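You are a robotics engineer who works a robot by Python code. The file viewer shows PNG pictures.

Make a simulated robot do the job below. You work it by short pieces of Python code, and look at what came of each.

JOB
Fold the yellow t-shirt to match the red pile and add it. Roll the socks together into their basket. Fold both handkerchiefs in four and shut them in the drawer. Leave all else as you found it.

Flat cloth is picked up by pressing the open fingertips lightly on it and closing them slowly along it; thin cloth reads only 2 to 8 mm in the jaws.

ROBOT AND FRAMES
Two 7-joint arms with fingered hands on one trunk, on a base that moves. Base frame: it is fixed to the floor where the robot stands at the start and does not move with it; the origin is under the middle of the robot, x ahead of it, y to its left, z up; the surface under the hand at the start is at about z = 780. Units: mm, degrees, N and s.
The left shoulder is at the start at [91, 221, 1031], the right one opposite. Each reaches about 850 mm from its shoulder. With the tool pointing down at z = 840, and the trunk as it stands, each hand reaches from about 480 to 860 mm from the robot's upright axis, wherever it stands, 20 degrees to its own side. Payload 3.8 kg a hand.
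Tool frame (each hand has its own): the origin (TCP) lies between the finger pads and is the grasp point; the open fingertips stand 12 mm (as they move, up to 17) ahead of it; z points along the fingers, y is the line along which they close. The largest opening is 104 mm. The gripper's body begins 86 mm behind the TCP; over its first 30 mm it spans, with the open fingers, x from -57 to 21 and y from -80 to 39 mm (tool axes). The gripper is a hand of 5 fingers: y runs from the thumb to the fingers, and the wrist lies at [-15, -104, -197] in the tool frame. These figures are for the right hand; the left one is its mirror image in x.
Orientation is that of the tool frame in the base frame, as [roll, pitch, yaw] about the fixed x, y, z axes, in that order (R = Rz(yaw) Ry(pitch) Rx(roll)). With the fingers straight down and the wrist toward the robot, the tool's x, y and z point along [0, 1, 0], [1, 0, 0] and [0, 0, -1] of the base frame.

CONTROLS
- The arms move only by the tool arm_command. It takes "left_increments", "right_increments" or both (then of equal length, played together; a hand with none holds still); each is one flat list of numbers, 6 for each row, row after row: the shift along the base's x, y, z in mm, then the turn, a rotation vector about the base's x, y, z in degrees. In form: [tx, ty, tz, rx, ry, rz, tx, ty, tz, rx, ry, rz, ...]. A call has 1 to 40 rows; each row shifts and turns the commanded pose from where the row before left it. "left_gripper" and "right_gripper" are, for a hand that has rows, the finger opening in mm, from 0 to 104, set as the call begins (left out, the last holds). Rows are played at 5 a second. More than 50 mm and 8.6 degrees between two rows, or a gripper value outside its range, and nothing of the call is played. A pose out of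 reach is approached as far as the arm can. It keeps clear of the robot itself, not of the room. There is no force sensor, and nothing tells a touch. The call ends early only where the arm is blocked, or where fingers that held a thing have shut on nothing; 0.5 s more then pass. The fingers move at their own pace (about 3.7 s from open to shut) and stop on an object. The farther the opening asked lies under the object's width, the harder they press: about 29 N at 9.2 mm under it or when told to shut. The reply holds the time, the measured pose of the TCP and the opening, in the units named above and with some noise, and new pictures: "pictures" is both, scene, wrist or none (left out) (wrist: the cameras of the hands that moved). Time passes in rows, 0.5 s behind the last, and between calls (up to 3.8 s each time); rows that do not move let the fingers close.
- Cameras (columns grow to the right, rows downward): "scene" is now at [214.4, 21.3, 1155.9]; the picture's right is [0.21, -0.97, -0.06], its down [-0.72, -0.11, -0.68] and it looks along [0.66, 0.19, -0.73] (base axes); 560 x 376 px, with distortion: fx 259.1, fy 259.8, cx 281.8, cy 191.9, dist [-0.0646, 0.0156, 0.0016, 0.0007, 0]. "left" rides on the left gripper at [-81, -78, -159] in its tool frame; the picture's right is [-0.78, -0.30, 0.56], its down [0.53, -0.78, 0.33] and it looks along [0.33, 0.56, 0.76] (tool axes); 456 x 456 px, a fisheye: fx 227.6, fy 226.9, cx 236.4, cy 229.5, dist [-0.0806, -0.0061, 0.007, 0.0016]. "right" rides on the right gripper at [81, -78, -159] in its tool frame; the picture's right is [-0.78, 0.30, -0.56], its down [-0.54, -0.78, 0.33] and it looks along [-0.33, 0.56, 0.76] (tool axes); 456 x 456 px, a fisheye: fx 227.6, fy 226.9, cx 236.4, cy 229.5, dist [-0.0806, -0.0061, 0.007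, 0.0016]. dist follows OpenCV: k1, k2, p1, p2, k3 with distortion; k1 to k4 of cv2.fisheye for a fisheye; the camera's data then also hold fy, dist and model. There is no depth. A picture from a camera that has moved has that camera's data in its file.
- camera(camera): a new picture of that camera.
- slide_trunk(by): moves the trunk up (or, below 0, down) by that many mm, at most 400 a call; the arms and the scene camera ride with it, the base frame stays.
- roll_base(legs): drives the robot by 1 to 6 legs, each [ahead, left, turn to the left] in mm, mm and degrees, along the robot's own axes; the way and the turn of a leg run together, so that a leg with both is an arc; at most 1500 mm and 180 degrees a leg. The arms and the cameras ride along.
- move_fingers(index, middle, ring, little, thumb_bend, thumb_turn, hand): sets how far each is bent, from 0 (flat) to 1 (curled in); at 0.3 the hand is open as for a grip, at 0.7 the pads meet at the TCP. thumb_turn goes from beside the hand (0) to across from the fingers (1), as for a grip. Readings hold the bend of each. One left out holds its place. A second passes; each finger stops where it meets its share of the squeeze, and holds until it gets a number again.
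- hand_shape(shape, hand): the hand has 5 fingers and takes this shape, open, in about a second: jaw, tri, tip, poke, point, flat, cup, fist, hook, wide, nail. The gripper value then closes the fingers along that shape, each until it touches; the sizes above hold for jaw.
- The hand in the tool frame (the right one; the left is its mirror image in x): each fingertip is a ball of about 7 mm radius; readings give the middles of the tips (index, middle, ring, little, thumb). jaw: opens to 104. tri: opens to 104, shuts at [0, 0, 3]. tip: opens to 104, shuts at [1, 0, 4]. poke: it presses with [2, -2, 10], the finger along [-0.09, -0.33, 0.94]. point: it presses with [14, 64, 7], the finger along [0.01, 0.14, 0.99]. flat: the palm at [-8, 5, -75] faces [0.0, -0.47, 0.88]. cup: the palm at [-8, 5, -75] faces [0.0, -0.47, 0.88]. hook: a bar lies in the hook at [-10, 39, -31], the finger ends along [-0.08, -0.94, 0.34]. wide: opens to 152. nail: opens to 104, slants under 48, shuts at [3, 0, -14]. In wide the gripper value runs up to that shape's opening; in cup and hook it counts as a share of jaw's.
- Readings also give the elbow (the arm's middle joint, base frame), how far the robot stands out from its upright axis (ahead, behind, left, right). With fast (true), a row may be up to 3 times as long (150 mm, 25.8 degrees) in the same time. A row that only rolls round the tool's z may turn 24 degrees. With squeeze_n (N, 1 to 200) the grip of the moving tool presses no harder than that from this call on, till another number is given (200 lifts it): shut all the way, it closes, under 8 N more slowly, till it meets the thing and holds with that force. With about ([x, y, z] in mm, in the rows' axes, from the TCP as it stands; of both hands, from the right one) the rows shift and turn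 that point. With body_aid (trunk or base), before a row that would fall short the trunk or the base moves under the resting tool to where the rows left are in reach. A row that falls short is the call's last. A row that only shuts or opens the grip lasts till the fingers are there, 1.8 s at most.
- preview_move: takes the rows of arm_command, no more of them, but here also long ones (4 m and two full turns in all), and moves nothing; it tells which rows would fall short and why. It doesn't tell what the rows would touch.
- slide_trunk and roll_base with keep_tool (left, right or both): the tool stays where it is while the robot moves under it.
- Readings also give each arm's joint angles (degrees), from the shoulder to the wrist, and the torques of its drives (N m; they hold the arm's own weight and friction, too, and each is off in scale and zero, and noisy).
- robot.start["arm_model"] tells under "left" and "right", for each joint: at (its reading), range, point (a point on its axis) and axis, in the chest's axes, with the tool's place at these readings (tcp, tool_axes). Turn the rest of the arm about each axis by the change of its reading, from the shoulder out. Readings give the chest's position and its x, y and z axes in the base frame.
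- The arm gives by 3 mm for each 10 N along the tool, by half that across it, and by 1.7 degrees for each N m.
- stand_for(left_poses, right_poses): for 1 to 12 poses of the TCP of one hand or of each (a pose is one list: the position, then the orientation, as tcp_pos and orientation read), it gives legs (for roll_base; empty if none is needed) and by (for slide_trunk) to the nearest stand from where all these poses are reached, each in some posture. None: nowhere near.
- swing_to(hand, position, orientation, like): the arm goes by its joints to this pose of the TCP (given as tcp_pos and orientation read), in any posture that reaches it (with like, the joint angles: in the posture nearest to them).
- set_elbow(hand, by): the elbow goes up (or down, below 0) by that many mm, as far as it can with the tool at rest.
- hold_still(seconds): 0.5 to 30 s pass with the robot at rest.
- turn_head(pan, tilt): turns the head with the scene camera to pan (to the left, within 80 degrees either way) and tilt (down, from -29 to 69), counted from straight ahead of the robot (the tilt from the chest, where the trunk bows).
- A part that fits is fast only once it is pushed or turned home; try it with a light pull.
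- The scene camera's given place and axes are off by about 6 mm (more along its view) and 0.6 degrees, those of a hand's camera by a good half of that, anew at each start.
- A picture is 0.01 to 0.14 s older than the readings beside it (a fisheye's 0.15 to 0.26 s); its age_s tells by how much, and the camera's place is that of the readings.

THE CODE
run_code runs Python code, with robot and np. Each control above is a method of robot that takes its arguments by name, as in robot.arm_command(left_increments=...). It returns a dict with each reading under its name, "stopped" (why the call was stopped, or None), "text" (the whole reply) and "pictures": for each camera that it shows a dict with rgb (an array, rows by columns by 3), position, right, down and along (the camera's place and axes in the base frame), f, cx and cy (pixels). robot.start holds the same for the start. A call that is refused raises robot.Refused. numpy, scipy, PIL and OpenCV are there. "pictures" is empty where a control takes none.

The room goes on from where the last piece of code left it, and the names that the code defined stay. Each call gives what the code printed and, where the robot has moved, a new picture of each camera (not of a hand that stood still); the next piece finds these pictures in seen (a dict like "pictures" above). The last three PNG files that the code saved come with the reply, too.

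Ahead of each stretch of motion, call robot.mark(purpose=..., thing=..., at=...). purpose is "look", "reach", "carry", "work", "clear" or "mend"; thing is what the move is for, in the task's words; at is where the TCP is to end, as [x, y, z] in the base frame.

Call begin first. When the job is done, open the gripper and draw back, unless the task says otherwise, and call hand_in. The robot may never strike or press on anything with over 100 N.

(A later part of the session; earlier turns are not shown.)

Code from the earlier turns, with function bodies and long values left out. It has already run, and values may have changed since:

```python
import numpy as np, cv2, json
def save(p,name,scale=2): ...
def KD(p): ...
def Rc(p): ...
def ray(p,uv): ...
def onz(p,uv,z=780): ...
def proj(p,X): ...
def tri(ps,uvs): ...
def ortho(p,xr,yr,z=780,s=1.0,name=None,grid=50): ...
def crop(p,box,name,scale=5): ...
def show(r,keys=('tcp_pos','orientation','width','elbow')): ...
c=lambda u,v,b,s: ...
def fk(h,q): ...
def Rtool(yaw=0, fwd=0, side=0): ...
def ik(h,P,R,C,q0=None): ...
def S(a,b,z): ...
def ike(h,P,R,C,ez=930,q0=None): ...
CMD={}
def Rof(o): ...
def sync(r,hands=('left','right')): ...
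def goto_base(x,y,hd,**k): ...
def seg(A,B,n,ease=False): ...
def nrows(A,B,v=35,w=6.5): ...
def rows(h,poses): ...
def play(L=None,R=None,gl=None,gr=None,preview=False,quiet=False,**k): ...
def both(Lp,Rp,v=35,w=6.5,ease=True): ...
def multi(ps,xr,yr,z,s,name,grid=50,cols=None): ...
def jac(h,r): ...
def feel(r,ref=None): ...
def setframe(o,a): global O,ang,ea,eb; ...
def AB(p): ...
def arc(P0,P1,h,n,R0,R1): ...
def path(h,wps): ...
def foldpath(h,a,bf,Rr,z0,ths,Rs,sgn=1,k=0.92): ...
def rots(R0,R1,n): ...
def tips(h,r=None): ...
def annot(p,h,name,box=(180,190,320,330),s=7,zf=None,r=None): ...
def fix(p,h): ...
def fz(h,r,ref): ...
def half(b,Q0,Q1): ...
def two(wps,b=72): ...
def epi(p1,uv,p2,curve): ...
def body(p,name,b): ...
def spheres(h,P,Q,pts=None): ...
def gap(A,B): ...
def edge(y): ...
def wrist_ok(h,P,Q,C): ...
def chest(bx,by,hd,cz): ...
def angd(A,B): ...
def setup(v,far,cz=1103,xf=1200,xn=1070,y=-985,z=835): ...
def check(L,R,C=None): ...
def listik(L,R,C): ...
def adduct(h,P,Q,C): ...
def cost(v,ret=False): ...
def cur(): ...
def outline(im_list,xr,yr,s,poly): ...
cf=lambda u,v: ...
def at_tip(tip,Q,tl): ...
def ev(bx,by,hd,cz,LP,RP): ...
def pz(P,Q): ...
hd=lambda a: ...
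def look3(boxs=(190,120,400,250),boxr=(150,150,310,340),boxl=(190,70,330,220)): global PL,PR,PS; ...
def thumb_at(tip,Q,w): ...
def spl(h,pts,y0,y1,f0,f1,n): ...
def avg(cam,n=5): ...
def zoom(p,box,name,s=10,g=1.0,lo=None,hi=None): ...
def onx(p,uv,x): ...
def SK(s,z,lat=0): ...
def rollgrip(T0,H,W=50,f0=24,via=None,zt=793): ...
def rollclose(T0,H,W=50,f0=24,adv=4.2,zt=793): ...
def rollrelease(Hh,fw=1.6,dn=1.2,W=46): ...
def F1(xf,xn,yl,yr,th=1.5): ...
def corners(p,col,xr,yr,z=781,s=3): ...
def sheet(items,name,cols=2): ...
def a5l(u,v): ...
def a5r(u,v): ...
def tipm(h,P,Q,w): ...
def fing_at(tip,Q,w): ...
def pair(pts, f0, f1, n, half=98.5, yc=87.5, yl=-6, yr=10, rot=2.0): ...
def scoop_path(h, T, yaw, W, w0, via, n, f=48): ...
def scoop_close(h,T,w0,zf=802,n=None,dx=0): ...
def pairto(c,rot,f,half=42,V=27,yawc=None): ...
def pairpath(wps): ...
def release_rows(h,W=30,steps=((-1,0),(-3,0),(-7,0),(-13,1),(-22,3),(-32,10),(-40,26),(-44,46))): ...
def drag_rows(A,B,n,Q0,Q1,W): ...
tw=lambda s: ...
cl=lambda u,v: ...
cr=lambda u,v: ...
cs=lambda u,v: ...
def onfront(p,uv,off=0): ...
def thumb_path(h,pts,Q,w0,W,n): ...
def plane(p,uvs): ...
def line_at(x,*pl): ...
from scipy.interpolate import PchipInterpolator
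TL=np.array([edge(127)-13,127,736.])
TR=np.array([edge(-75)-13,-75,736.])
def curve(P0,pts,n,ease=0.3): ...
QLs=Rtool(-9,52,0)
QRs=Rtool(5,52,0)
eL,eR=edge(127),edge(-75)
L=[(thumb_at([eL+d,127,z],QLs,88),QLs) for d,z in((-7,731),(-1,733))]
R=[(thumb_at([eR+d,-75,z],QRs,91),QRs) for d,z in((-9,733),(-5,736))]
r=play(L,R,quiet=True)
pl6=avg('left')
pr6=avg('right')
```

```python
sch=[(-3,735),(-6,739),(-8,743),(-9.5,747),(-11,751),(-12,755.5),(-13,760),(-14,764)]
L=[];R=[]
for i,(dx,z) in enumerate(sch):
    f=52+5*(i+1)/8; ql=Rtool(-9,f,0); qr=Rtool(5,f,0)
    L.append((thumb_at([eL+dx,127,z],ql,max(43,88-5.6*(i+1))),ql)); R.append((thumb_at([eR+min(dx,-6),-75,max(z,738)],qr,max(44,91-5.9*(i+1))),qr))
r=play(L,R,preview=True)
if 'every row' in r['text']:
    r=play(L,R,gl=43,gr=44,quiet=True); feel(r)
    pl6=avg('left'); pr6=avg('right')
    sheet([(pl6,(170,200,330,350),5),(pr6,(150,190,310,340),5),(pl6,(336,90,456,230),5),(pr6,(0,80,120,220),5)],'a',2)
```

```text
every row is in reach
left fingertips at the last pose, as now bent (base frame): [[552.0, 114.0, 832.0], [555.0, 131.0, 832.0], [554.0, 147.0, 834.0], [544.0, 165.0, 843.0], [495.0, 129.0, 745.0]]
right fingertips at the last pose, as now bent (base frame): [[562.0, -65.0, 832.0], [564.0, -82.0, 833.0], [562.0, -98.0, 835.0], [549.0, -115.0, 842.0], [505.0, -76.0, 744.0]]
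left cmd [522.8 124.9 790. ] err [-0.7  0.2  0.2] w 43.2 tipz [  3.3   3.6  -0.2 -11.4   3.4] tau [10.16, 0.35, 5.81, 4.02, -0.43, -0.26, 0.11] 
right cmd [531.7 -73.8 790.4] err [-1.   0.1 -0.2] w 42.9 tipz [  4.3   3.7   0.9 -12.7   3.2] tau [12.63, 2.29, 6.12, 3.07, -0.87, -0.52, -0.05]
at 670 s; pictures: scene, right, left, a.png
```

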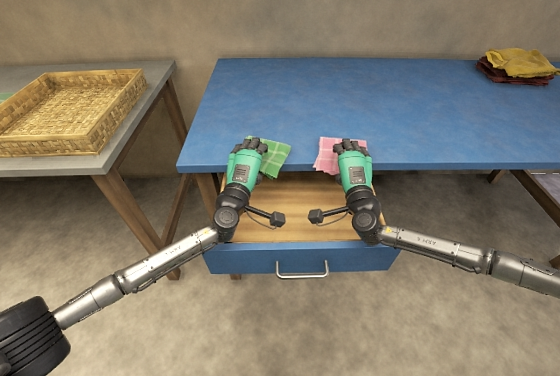

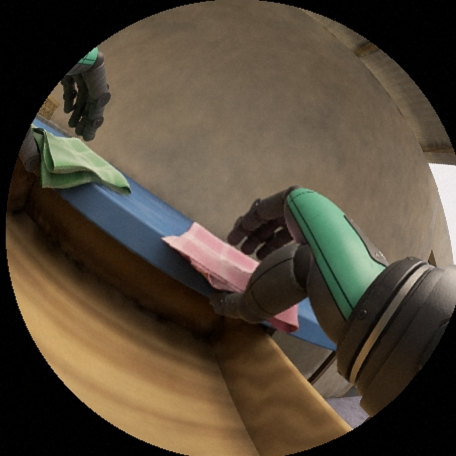

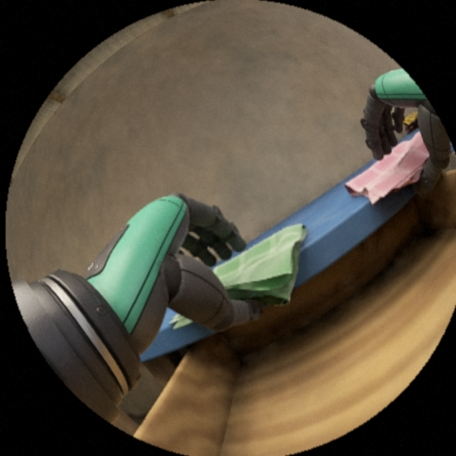

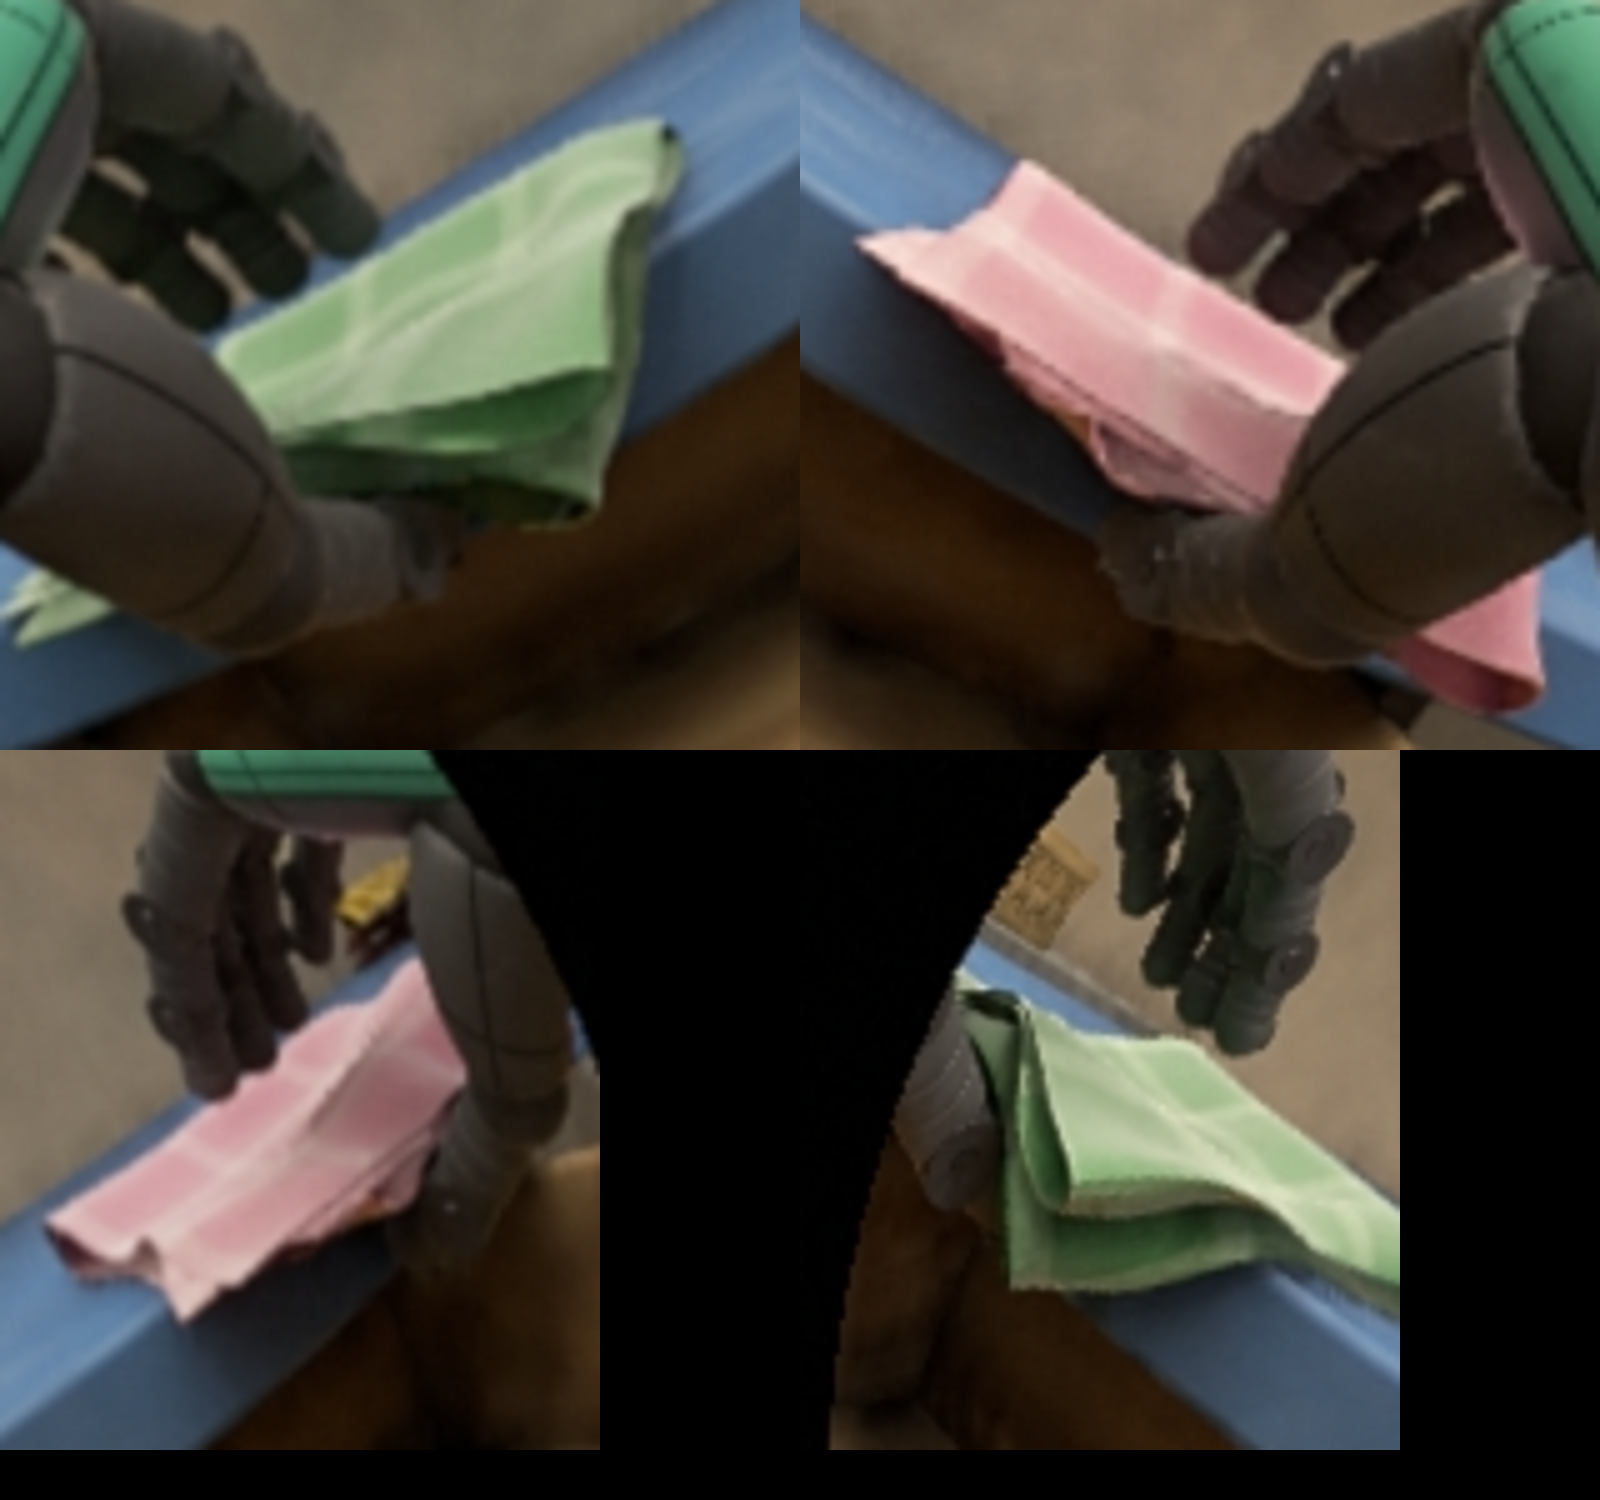

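```python
sch=[(-14,768),(-14,772),(-13.5,776),(-13,780),(-12.5,784),(-12,788),(-11,791),(-11,793),(-11,793),(-11,793)]
L=[];R=[]
for i,(dx,z) in enumerate(sch):
    f=57-5*min(1,(i+1)/8); ql=Rtool(-9,f,0); qr=Rtool(5,f,0); w=max(0,43-5.6*(i+1))
    L.append((thumb_at([eL+dx,127,z],ql,w),ql)); R.append((thumb_at([eR+dx,-75,z],qr,w),qr))
r=play(L,R,gl=0,gr=0,quiet=True); feel(r)
pl6=avg('left'); pr6=avg('right')
sheet([(pl6,(170,200,330,350),5),(pr6,(150,190,310,340),5),(pl6,(336,90,456,230),5),(pr6,(0,80,120,220),5)],'a',2)
```

```text
left cmd [514.8 126.6 800.8] err [-0.7 -0.   0.3] w 0.0 tipz [  4.3   5.    1.6 -12.    4.6] tau [9.82, 0.47, 6.04, 4.5, -0.48, -0.11, 0.01] 
right cmd [523.4 -74.8 800.8] err [-0.4  0.8  0.3] w 0.0 tipz [  4.9   6.1   1.4 -12.2   5.4] tau [11.74, 2.18, 6.18, 3.13, -0.94, -0.44, -0.01]
at 673 s; pictures: scene, right, left, a.png
```

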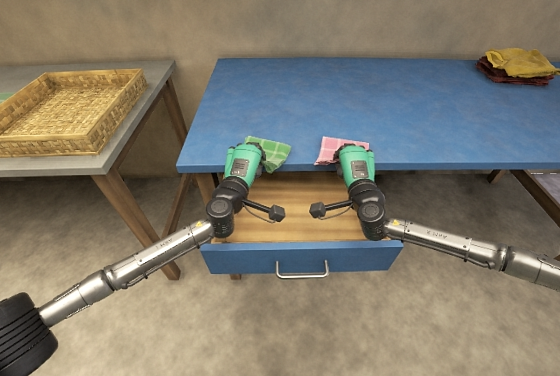

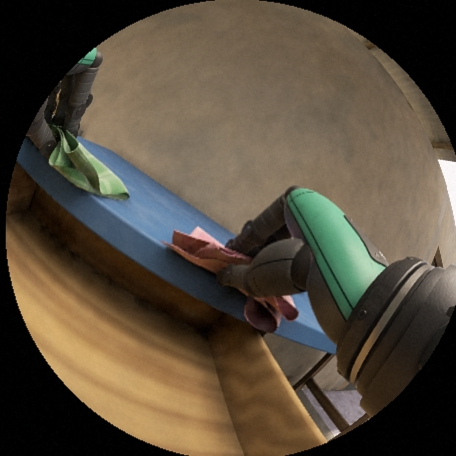

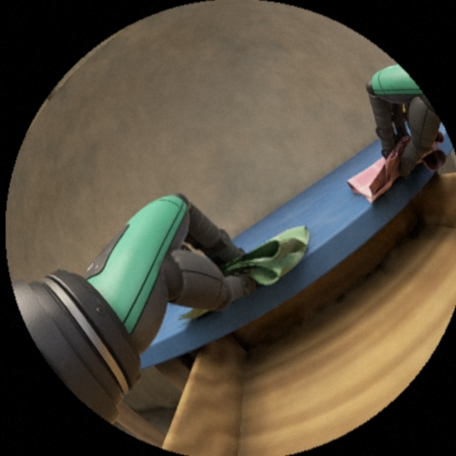

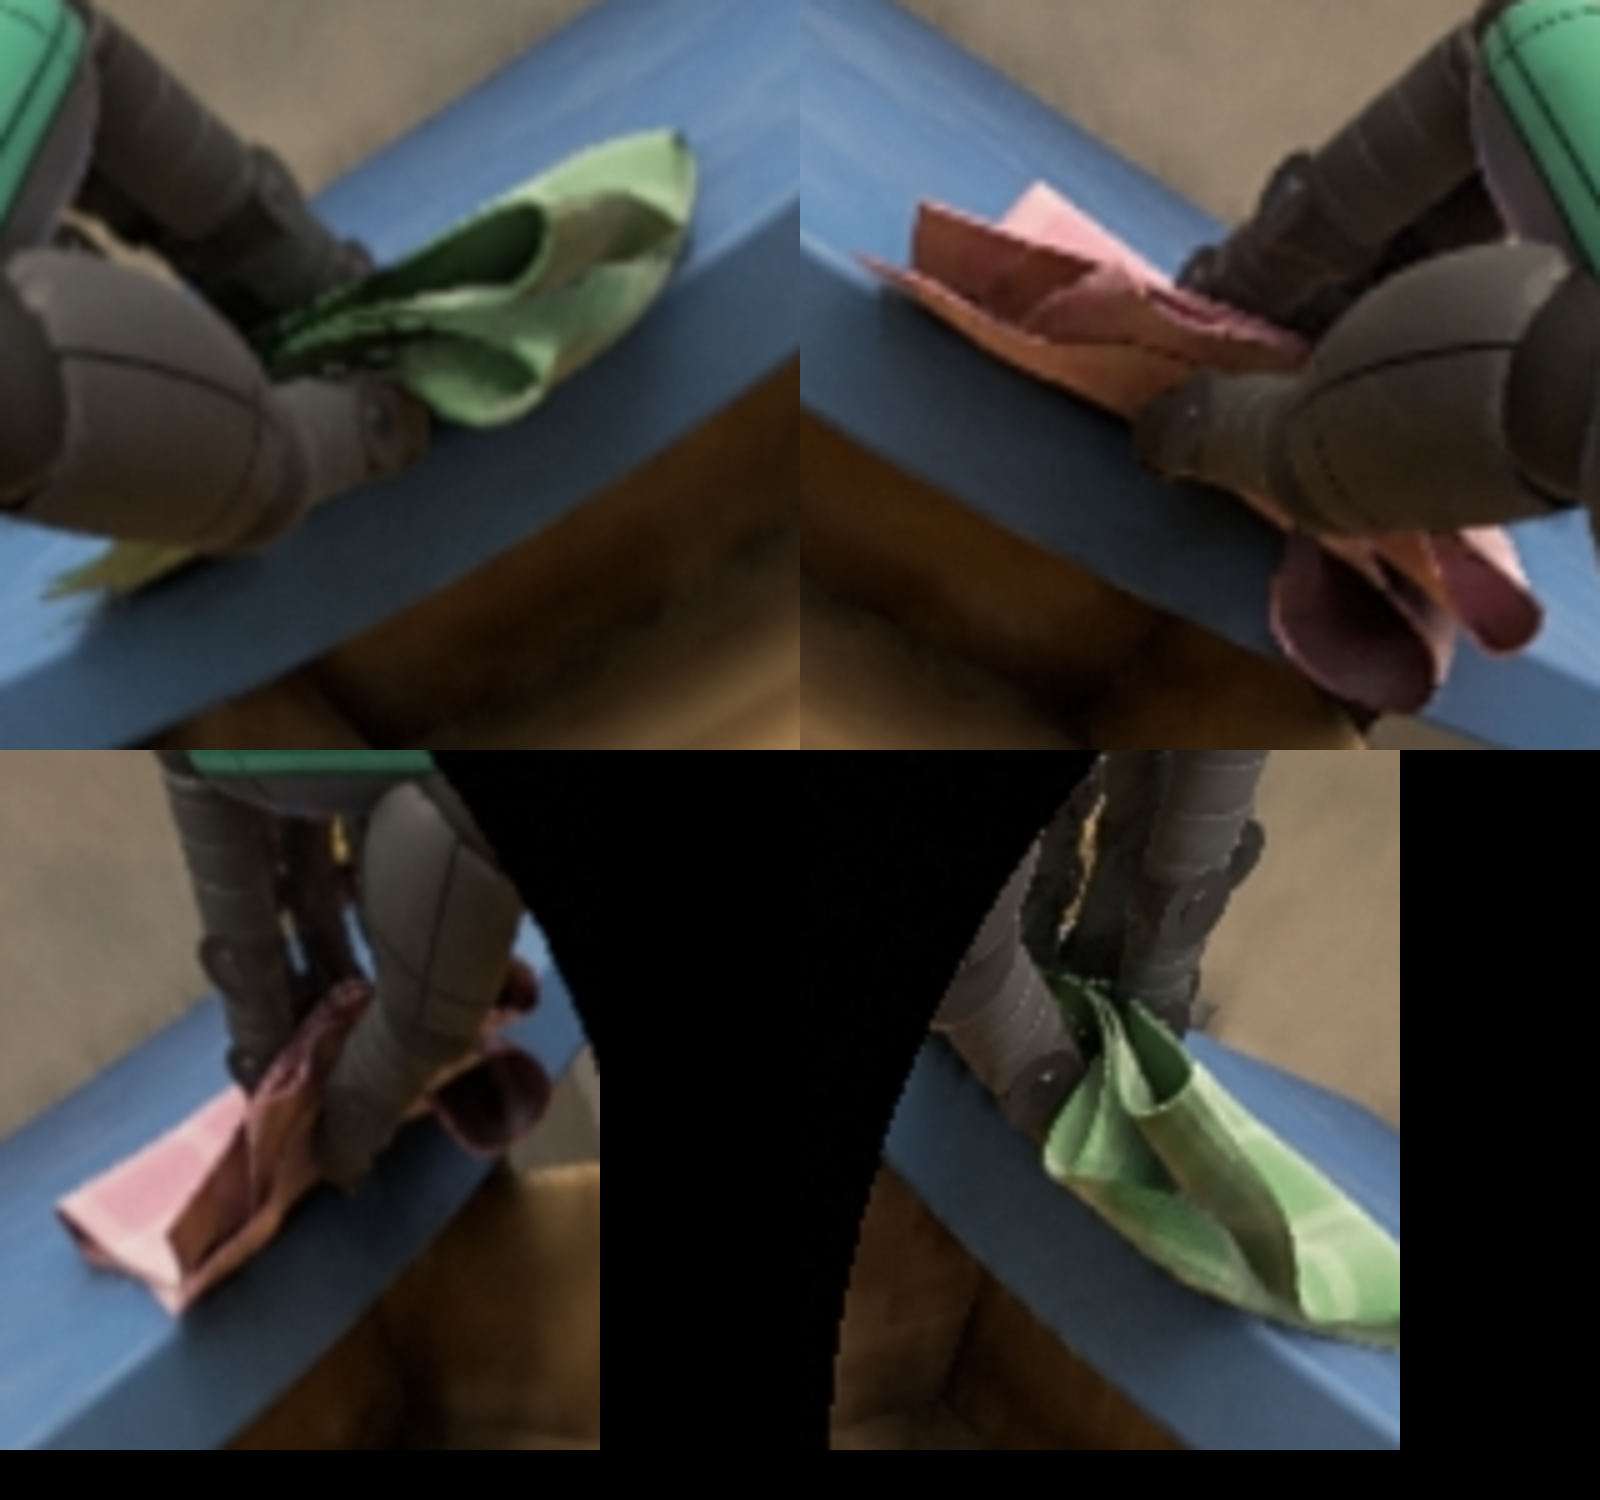

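```python
PL,PR=CMD['left'][0],CMD['right'][0]
n=14
ptsL=[PL+[-10,0,24],PL+[-36,-1,56],PL+[-66,-2,62],PL+[-78,-3,34],PL+[-70,-3,-12]]
ptsR=[PR+[-10,0,24],PR+[-36,0,56],PR+[-66,1,62],PR+[-78,2,34],PR+[-70,3,-12]]
L=spl('left',ptsL,-9,-7,52,36,n); R=spl('right',ptsR,5,7,52,36,n)
check(L,R); r=play(L,R,preview=True)
if 'every row' in r['text']:
    robot.mark(purpose='carry',thing='handkerchiefs',at=[435,-70,665])
    r=play(L,R)
    pl6=avg('left'); pr6=avg('right')
    sheet([(pl6,(150,100,456,420),3),(pr6,(0,100,306,420),3)],'a',2)
```

```text
gaps [20, 19, 19, 19, 18, 17, 16, 15, 13, 12, 11, 10, 10, 9] min elbow z [892 964] ik err 0
every row is in reach
left fingertips at the last pose, as now bent (base frame): [[449.0, 117.0, 789.0], [452.0, 133.0, 789.0], [448.0, 152.0, 789.0], [444.0, 166.0, 800.0], [438.0, 124.0, 780.0]]
right fingertips at the last pose, as now bent (base frame): [[460.0, -64.0, 789.0], [462.0, -82.0, 788.0], [458.0, -99.0, 789.0], [452.0, -114.0, 800.0], [449.0, -71.0, 780.0]]
t 675.8 stopped: None
  left [443.9, 123.4, 789.4] [143.8, 0.3, 82.9] 0.0 [52.9, 429.9, 904.1]
  right [452.5, -71.4, 788.7] [144.2, 0.1, 96.8] 0.0 [93.1, -380.0, 983.8]
  base [-157.3, 43.7, 1.7] chest [-129.7, 45.4, 1104.3] [-179.0, 278.0]
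at 677 s; pictures: scene, right, left, a.png
```

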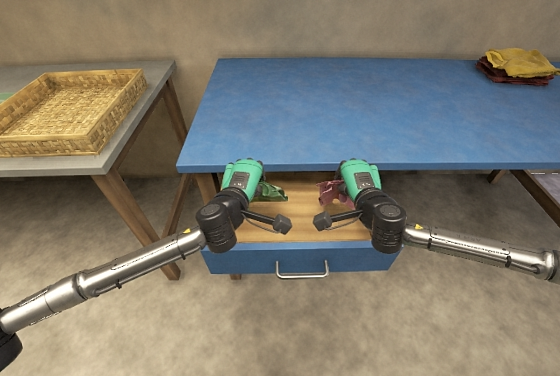

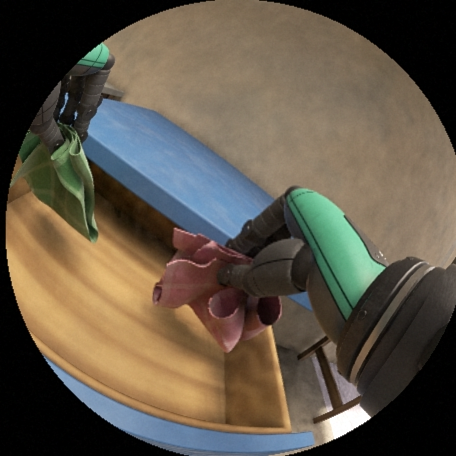

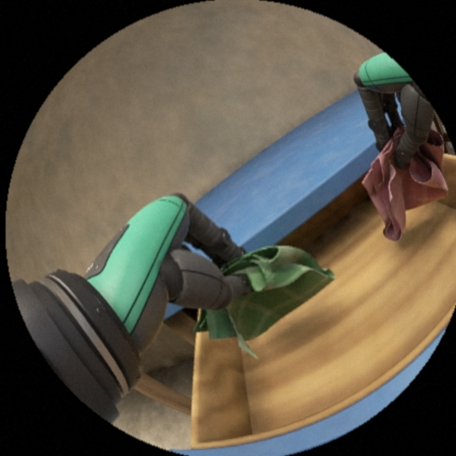

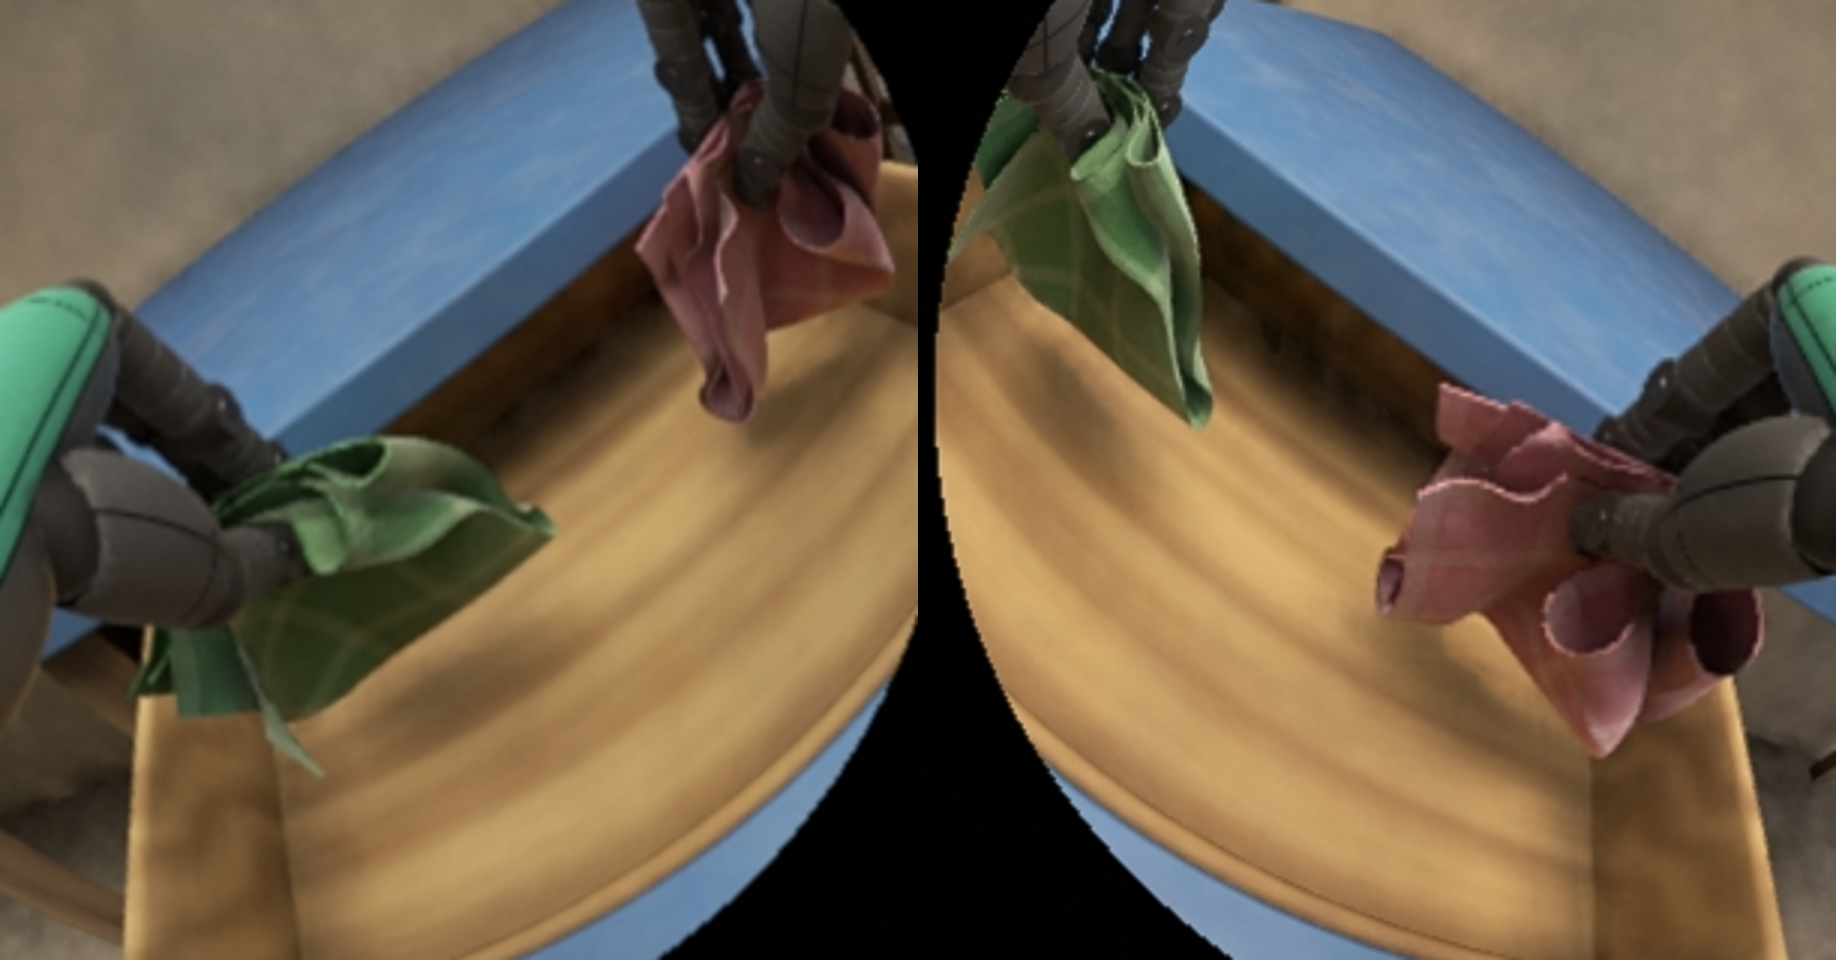

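```python
print('green low',tri([pl6,pr6],[(333.3,275.7),(93.3,241.7)]))
print('green left flap',tri([pl6,pr6],[(257.3,358),(10,186)]))
print('pink far-left',tri([pl6,pr6],[(392.7,239.3),(156.7,301.7)]))
print('pink far-right',tri([pl6,pr6],[(446.7,193.3),(227.3,351.7)]))
print('panel inner top',onz(pl6,(300,433),735),onz(pl6,(400,380),735),onz(pr6,(200,424),735),onz(pr6,(100,393),735),onz(pr6,(200,430),747),onz(pl6,(300,438),747))
for z in(645,635,625): print(z,'floor R',onz(pr6,(225,420),z).round(),'floor L',onz(pl6,(250,425),z).round(),onz(pr6,(12,203),z).round(),onz(pl6,(455,209),z).round())
```

```text
green low (array([479.87742457,  57.43429304, 695.89132169]), [1.4, 1.4])
green left flap (array([394.58852192, 146.68270604, 737.95199625]), [2.5, 2.5])
pink far-left (array([513.08671236, -50.42134163, 647.10019893]), [2.5, 2.5])
pink far-right (array([ 457.03716052, -147.78308223,  683.49136908]), [1.8, 1.8])
panel inner top [[309.37866691 121.48239224 735.        ]] [[312.20402375  54.958397   735.        ]] [[326.08119409 -88.87262582 735.        ]] [[319.5459498  -21.34926791 735.        ]] [[317.7123955  -82.17710342 747.        ]] [[302.93190239 116.79695699 747.        ]]
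645 floor R [[ 366. -176.  645.]] floor L [[360. 221. 645.]] [[457. 219. 645.]] [[ 459. -166.  645.]]
635 floor R [[ 370. -183.  635.]] floor L [[363. 228. 635.]] [[465. 229. 635.]] [[ 467. -176.  635.]]
625 floor R [[ 373. -191.  625.]] floor L [[367. 235. 625.]] [[473. 239. 625.]] [[ 475. -186.  625.]]
at 677 s; pictures: none, as the robot has not moved
```

```python
def lay(h,pts,n):
    # pts: (x,y,z,yaw,f)
    P,Q=CMD[h]; f0=np.degrees(np.arcsin(Q[2,1])); y0=np.degrees(np.arctan2(Q[1,1],Q[0,1]))
    A=np.array([[*P,y0,f0]]+[list(p) for p in pts],float); d=np.r_[0,np.cumsum(np.linalg.norm(np.diff(A[:,:3],axis=0),axis=1))]; c=PchipInterpolator(d/d[-1],A)
    return [(c(t)[:3],Rtool(c(t)[3],c(t)[4],0)) for t in np.arange(1,n+1)/n]
wp=[(478,780,42),(494,765,44),(488,748,42),(474,733,37),(459,720,32)]
L=lay('left',[(x,131+(x-470)*0.04,z,-8,f) for x,z,f in wp],10); R=lay('right',[(x+9,-74+(x-470)*0.04,z,8,f) for x,z,f in wp],10)
check(L,R); r=play(L,R,preview=True)
if 'every row' in r['text']:
    r=play(L,R,quiet=True); feel(r)
    pl6=avg('left'); pr6=avg('right')
    sheet([(pl6,(150,100,456,420),3),(pr6,(0,100,306,420),3)],'a',2)
```

```text
gaps [18, 24, 27, 27, 27, 27, 26, 25, 24, 23] min elbow z [888 957] ik err 0
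every row is in reach
left fingertips at the last pose, as now bent (base frame): [[463.0, 124.0, 719.0], [466.0, 140.0, 719.0], [463.0, 159.0, 720.0], [459.0, 173.0, 732.0], [452.0, 132.0, 712.0]]
right fingertips at the last pose, as now bent (base frame): [[474.0, -66.0, 719.0], [477.0, -85.0, 718.0], [472.0, -102.0, 719.0], [468.0, -116.0, 731.0], [462.0, -74.0, 711.0]]
left cmd [459.  130.6 720. ] err [-0.7  0.   0.8] w 0.0 tipz [  5.3   5.    1.6 -12.    4.6] tau [8.73, 0.16, 5.98, 3.96, -0.53, 0.13, -0.01] 
right cmd [468.  -74.4 720. ] err [-1.6 -0.2  0.8] w 0.0 tipz [  4.9   6.1   1.6 -12.2   5.3] tau [10.85, 2.54, 6.08, 3.21, -0.98, -0.08, 0.01]
at 680 s; pictures: scene, right, left, a.png
```

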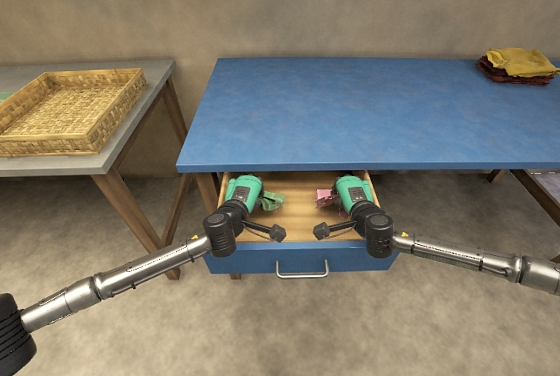

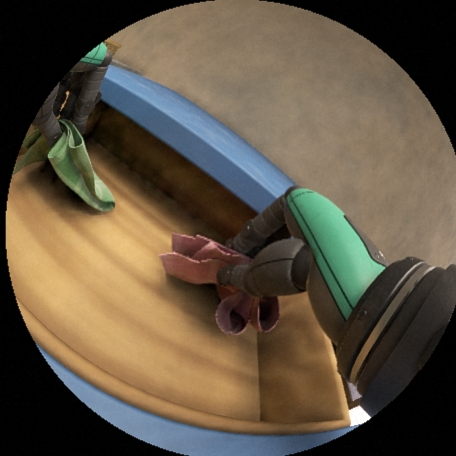

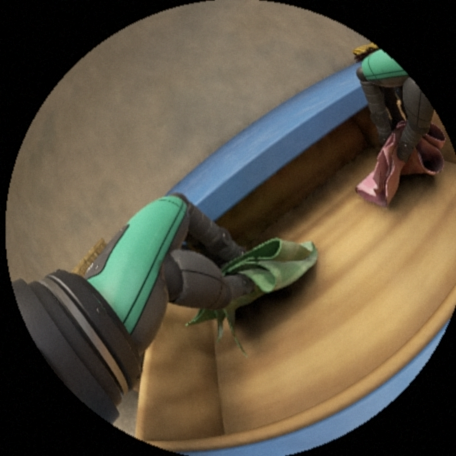

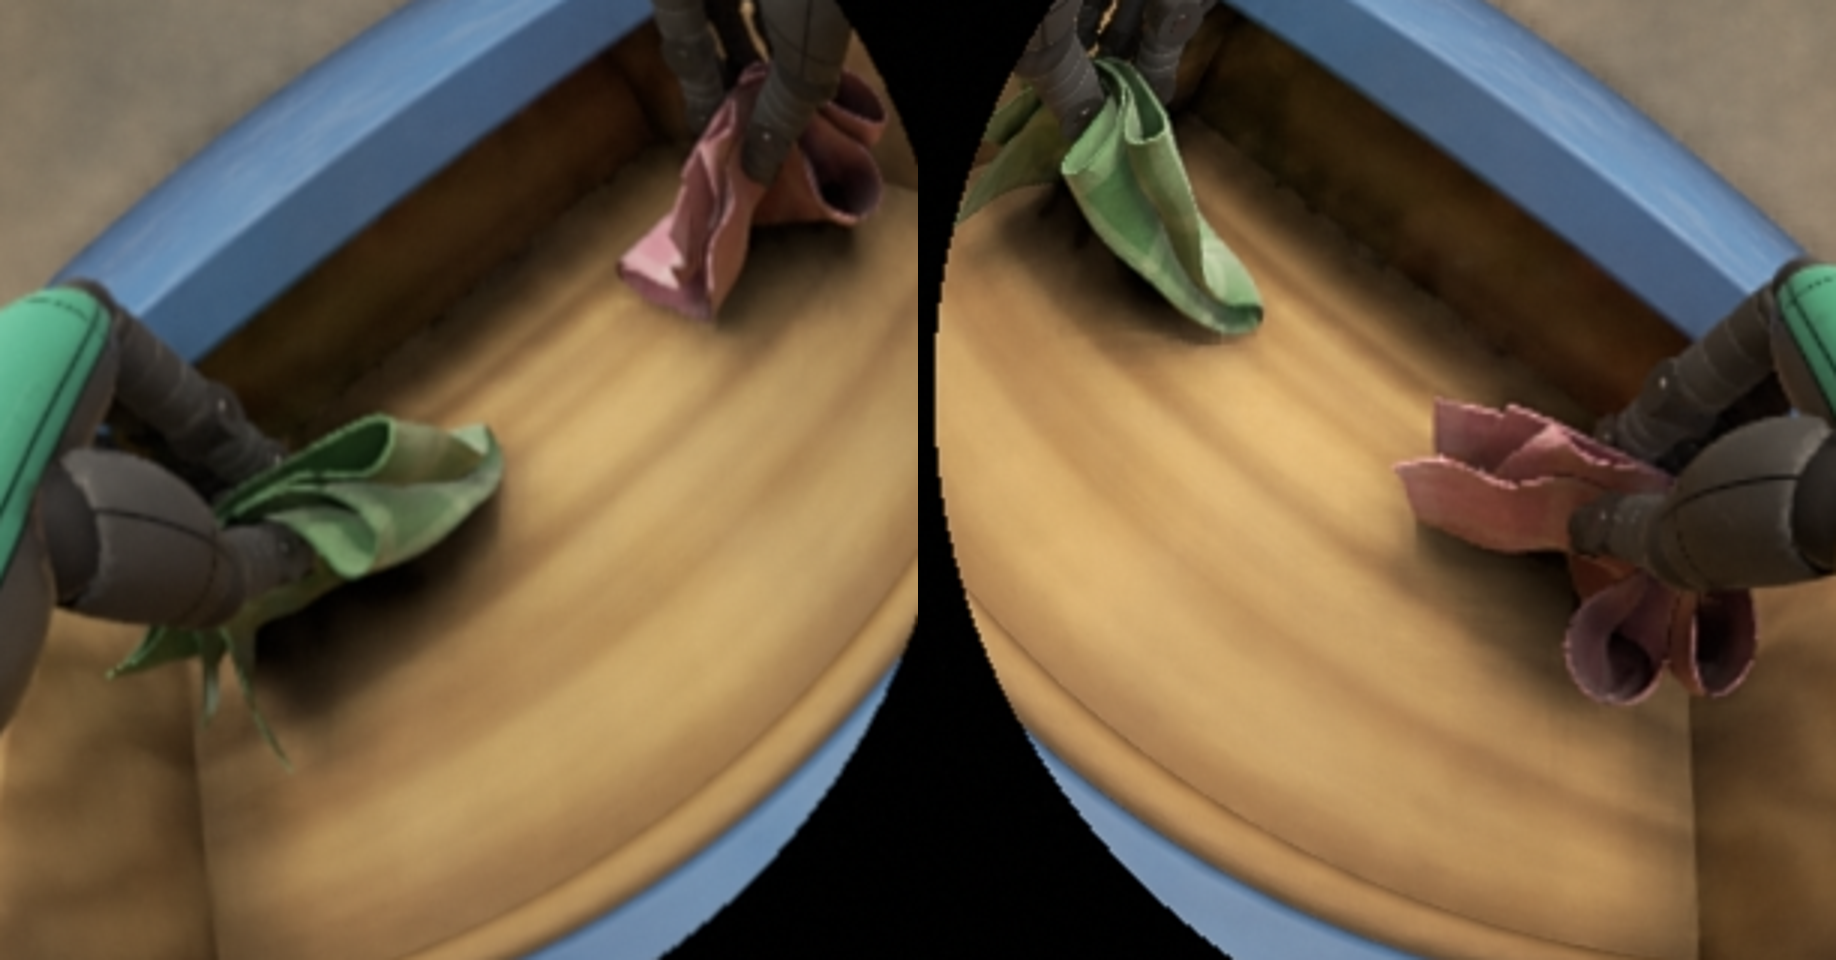

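```python
wp=[(440,709,26),(421,696,19),(404,680,12)]
L=lay('left',[(x,131+(x-470)*0.04,z,-8,f) for x,z,f in wp],6); R=lay('right',[(x+10,-74+(x-470)*0.02,z,8,f) for x,z,f in wp],6)
check(L,R); r=play(L,R,preview=True)
if 'every row' in r['text']:
    r=play(L,R,quiet=True); feel(r)
    pl6=avg('left'); pr6=avg('right')
    sheet([(pl6,(150,100,456,420),3),(pr6,(0,100,306,420),3)],'a',2)
```

```text
gaps [21, 19, 17, 15, 13, 10] min elbow z [898 965] ik err 0
every row is in reach
left fingertips at the last pose, as now bent (base frame): [[407.0, 122.0, 677.0], [410.0, 138.0, 677.0], [407.0, 156.0, 680.0], [409.0, 170.0, 693.0], [394.0, 130.0, 675.0]]
right fingertips at the last pose, as now bent (base frame): [[419.0, -67.0, 677.0], [422.0, -86.0, 675.0], [417.0, -103.0, 679.0], [418.0, -117.0, 692.0], [405.0, -75.0, 673.0]]
left cmd [404.  128.4 680. ] err [-0.4 -0.1 -0.1] w 0.0 tipz [  5.3   5.    1.6 -12.    4.7] tau [8.9, -0.03, 5.92, 3.68, -0.45, 0.32, 0.02] 
right cmd [414.  -75.3 680. ] err [-0.9  0.4  0.3] w 0.0 tipz [  4.9   5.6   1.6 -12.2   4.7] tau [10.69, 2.18, 5.89, 2.98, -0.78, 0.0, 0.01]
at 683 s; pictures: scene, right, left, a.png
```

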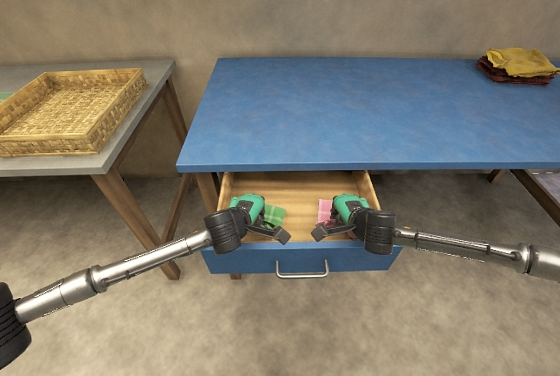

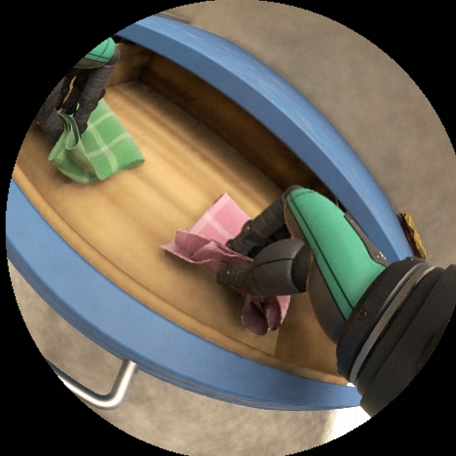

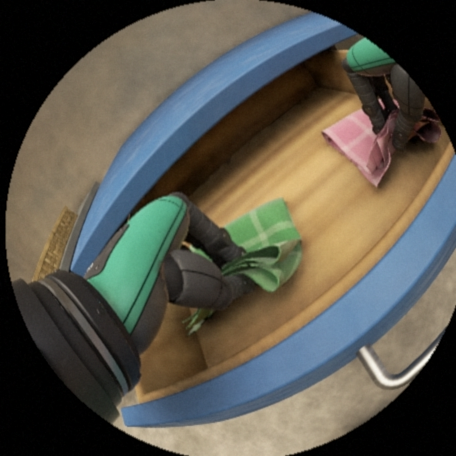

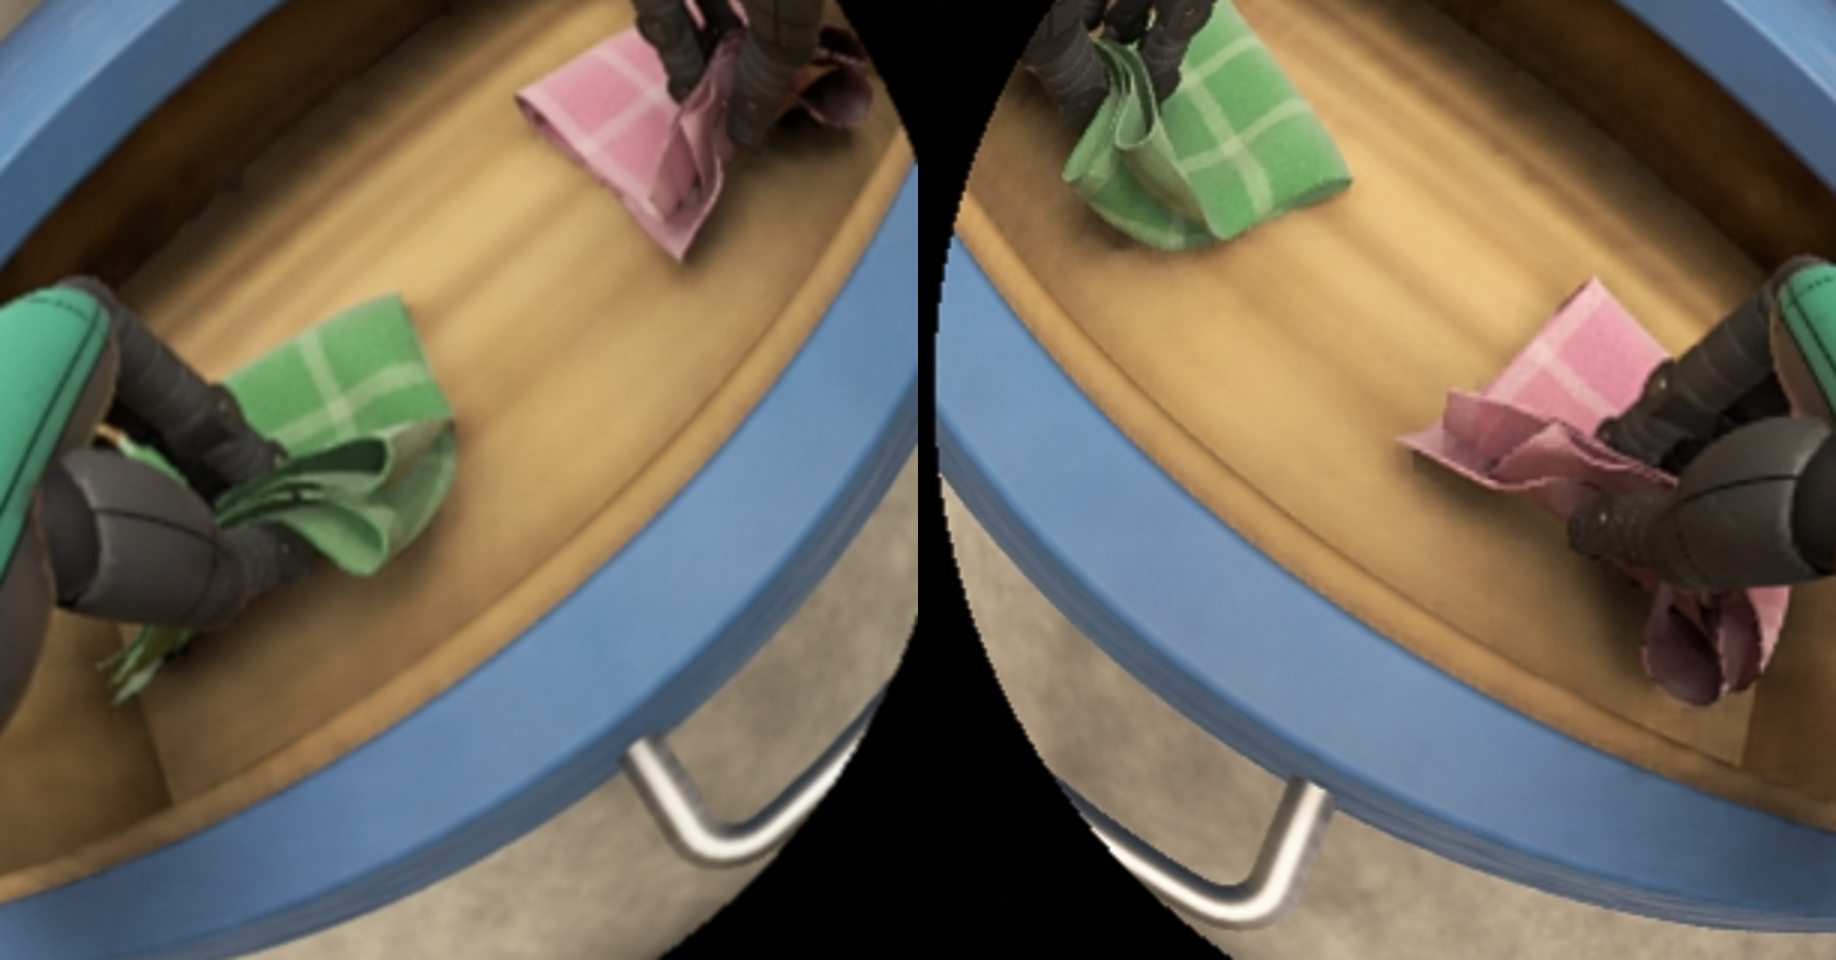

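```python
wp=[(403,679,12),(401,678,11),(398,678,9),(395,679,7),(393,681,5),(391,685,3),(389,692,2),(388,704,2),(388,724,4),(390,752,8),(392,782,14),(392,806,20)]
L=[(np.array([x,128.4+max(0,z-724)*0.25,z]),Rtool(-8-(12-min(f,12))*0.25,f,0)) for x,z,f in wp]; R=[(np.array([x+10,-75.3-max(0,z-724)*0.15,z]),Rtool(8+(12-min(f,12))*0.25,f,0)) for x,z,f in wp]
check(L,R); r=play(L,R,preview=True)
if 'every row' in r['text']:
    robot.mark(purpose='clear',thing='handkerchiefs',at=R[-1][0].round().tolist())
    r=play(L,R,gl=44,gr=44,quiet=True); feel(r)
    pl6=avg('left'); pr6=avg('right'); ps6=avg('scene')
    sheet([(pl6,(170,150,456,420),3),(pr6,(0,150,286,420),3),(ps6,(190,150,410,290),4)],'a',2)
```

```text
gaps [10, 11, 11, 12, 12, 12, 12, 12, 12, 23, 35, 48] min elbow z [906 980] ik err 0
every row is in reach
left fingertips at the last pose, as now bent (base frame): [[396.0, 142.0, 804.0], [399.0, 158.0, 804.0], [395.0, 177.0, 806.0], [395.0, 191.0, 819.0], [384.0, 150.0, 800.0]]
right fingertips at the last pose, as now bent (base frame): [[407.0, -79.0, 803.0], [409.0, -98.0, 802.0], [405.0, -115.0, 805.0], [405.0, -129.0, 818.0], [395.0, -87.0, 799.0]]
left cmd [392.  148.9 806. ] err [-0.6 -0.3  0.4] w 43.2 tipz [  3.3   2.9  -0.4 -12.    2.2] tau [8.93, 0.75, 7.0, 2.69, -0.55, 0.26, -0.04] 
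right cmd [402.  -87.6 806. ] err [-1.1  0.4 -0.1] w 43.8 tipz [  4.2   4.4   0.  -12.9   2.8] tau [10.68, 2.51, 6.57, 2.34, -0.9, 0.12, -0.07]
at 686 s; pictures: scene, right, left, a.png
```

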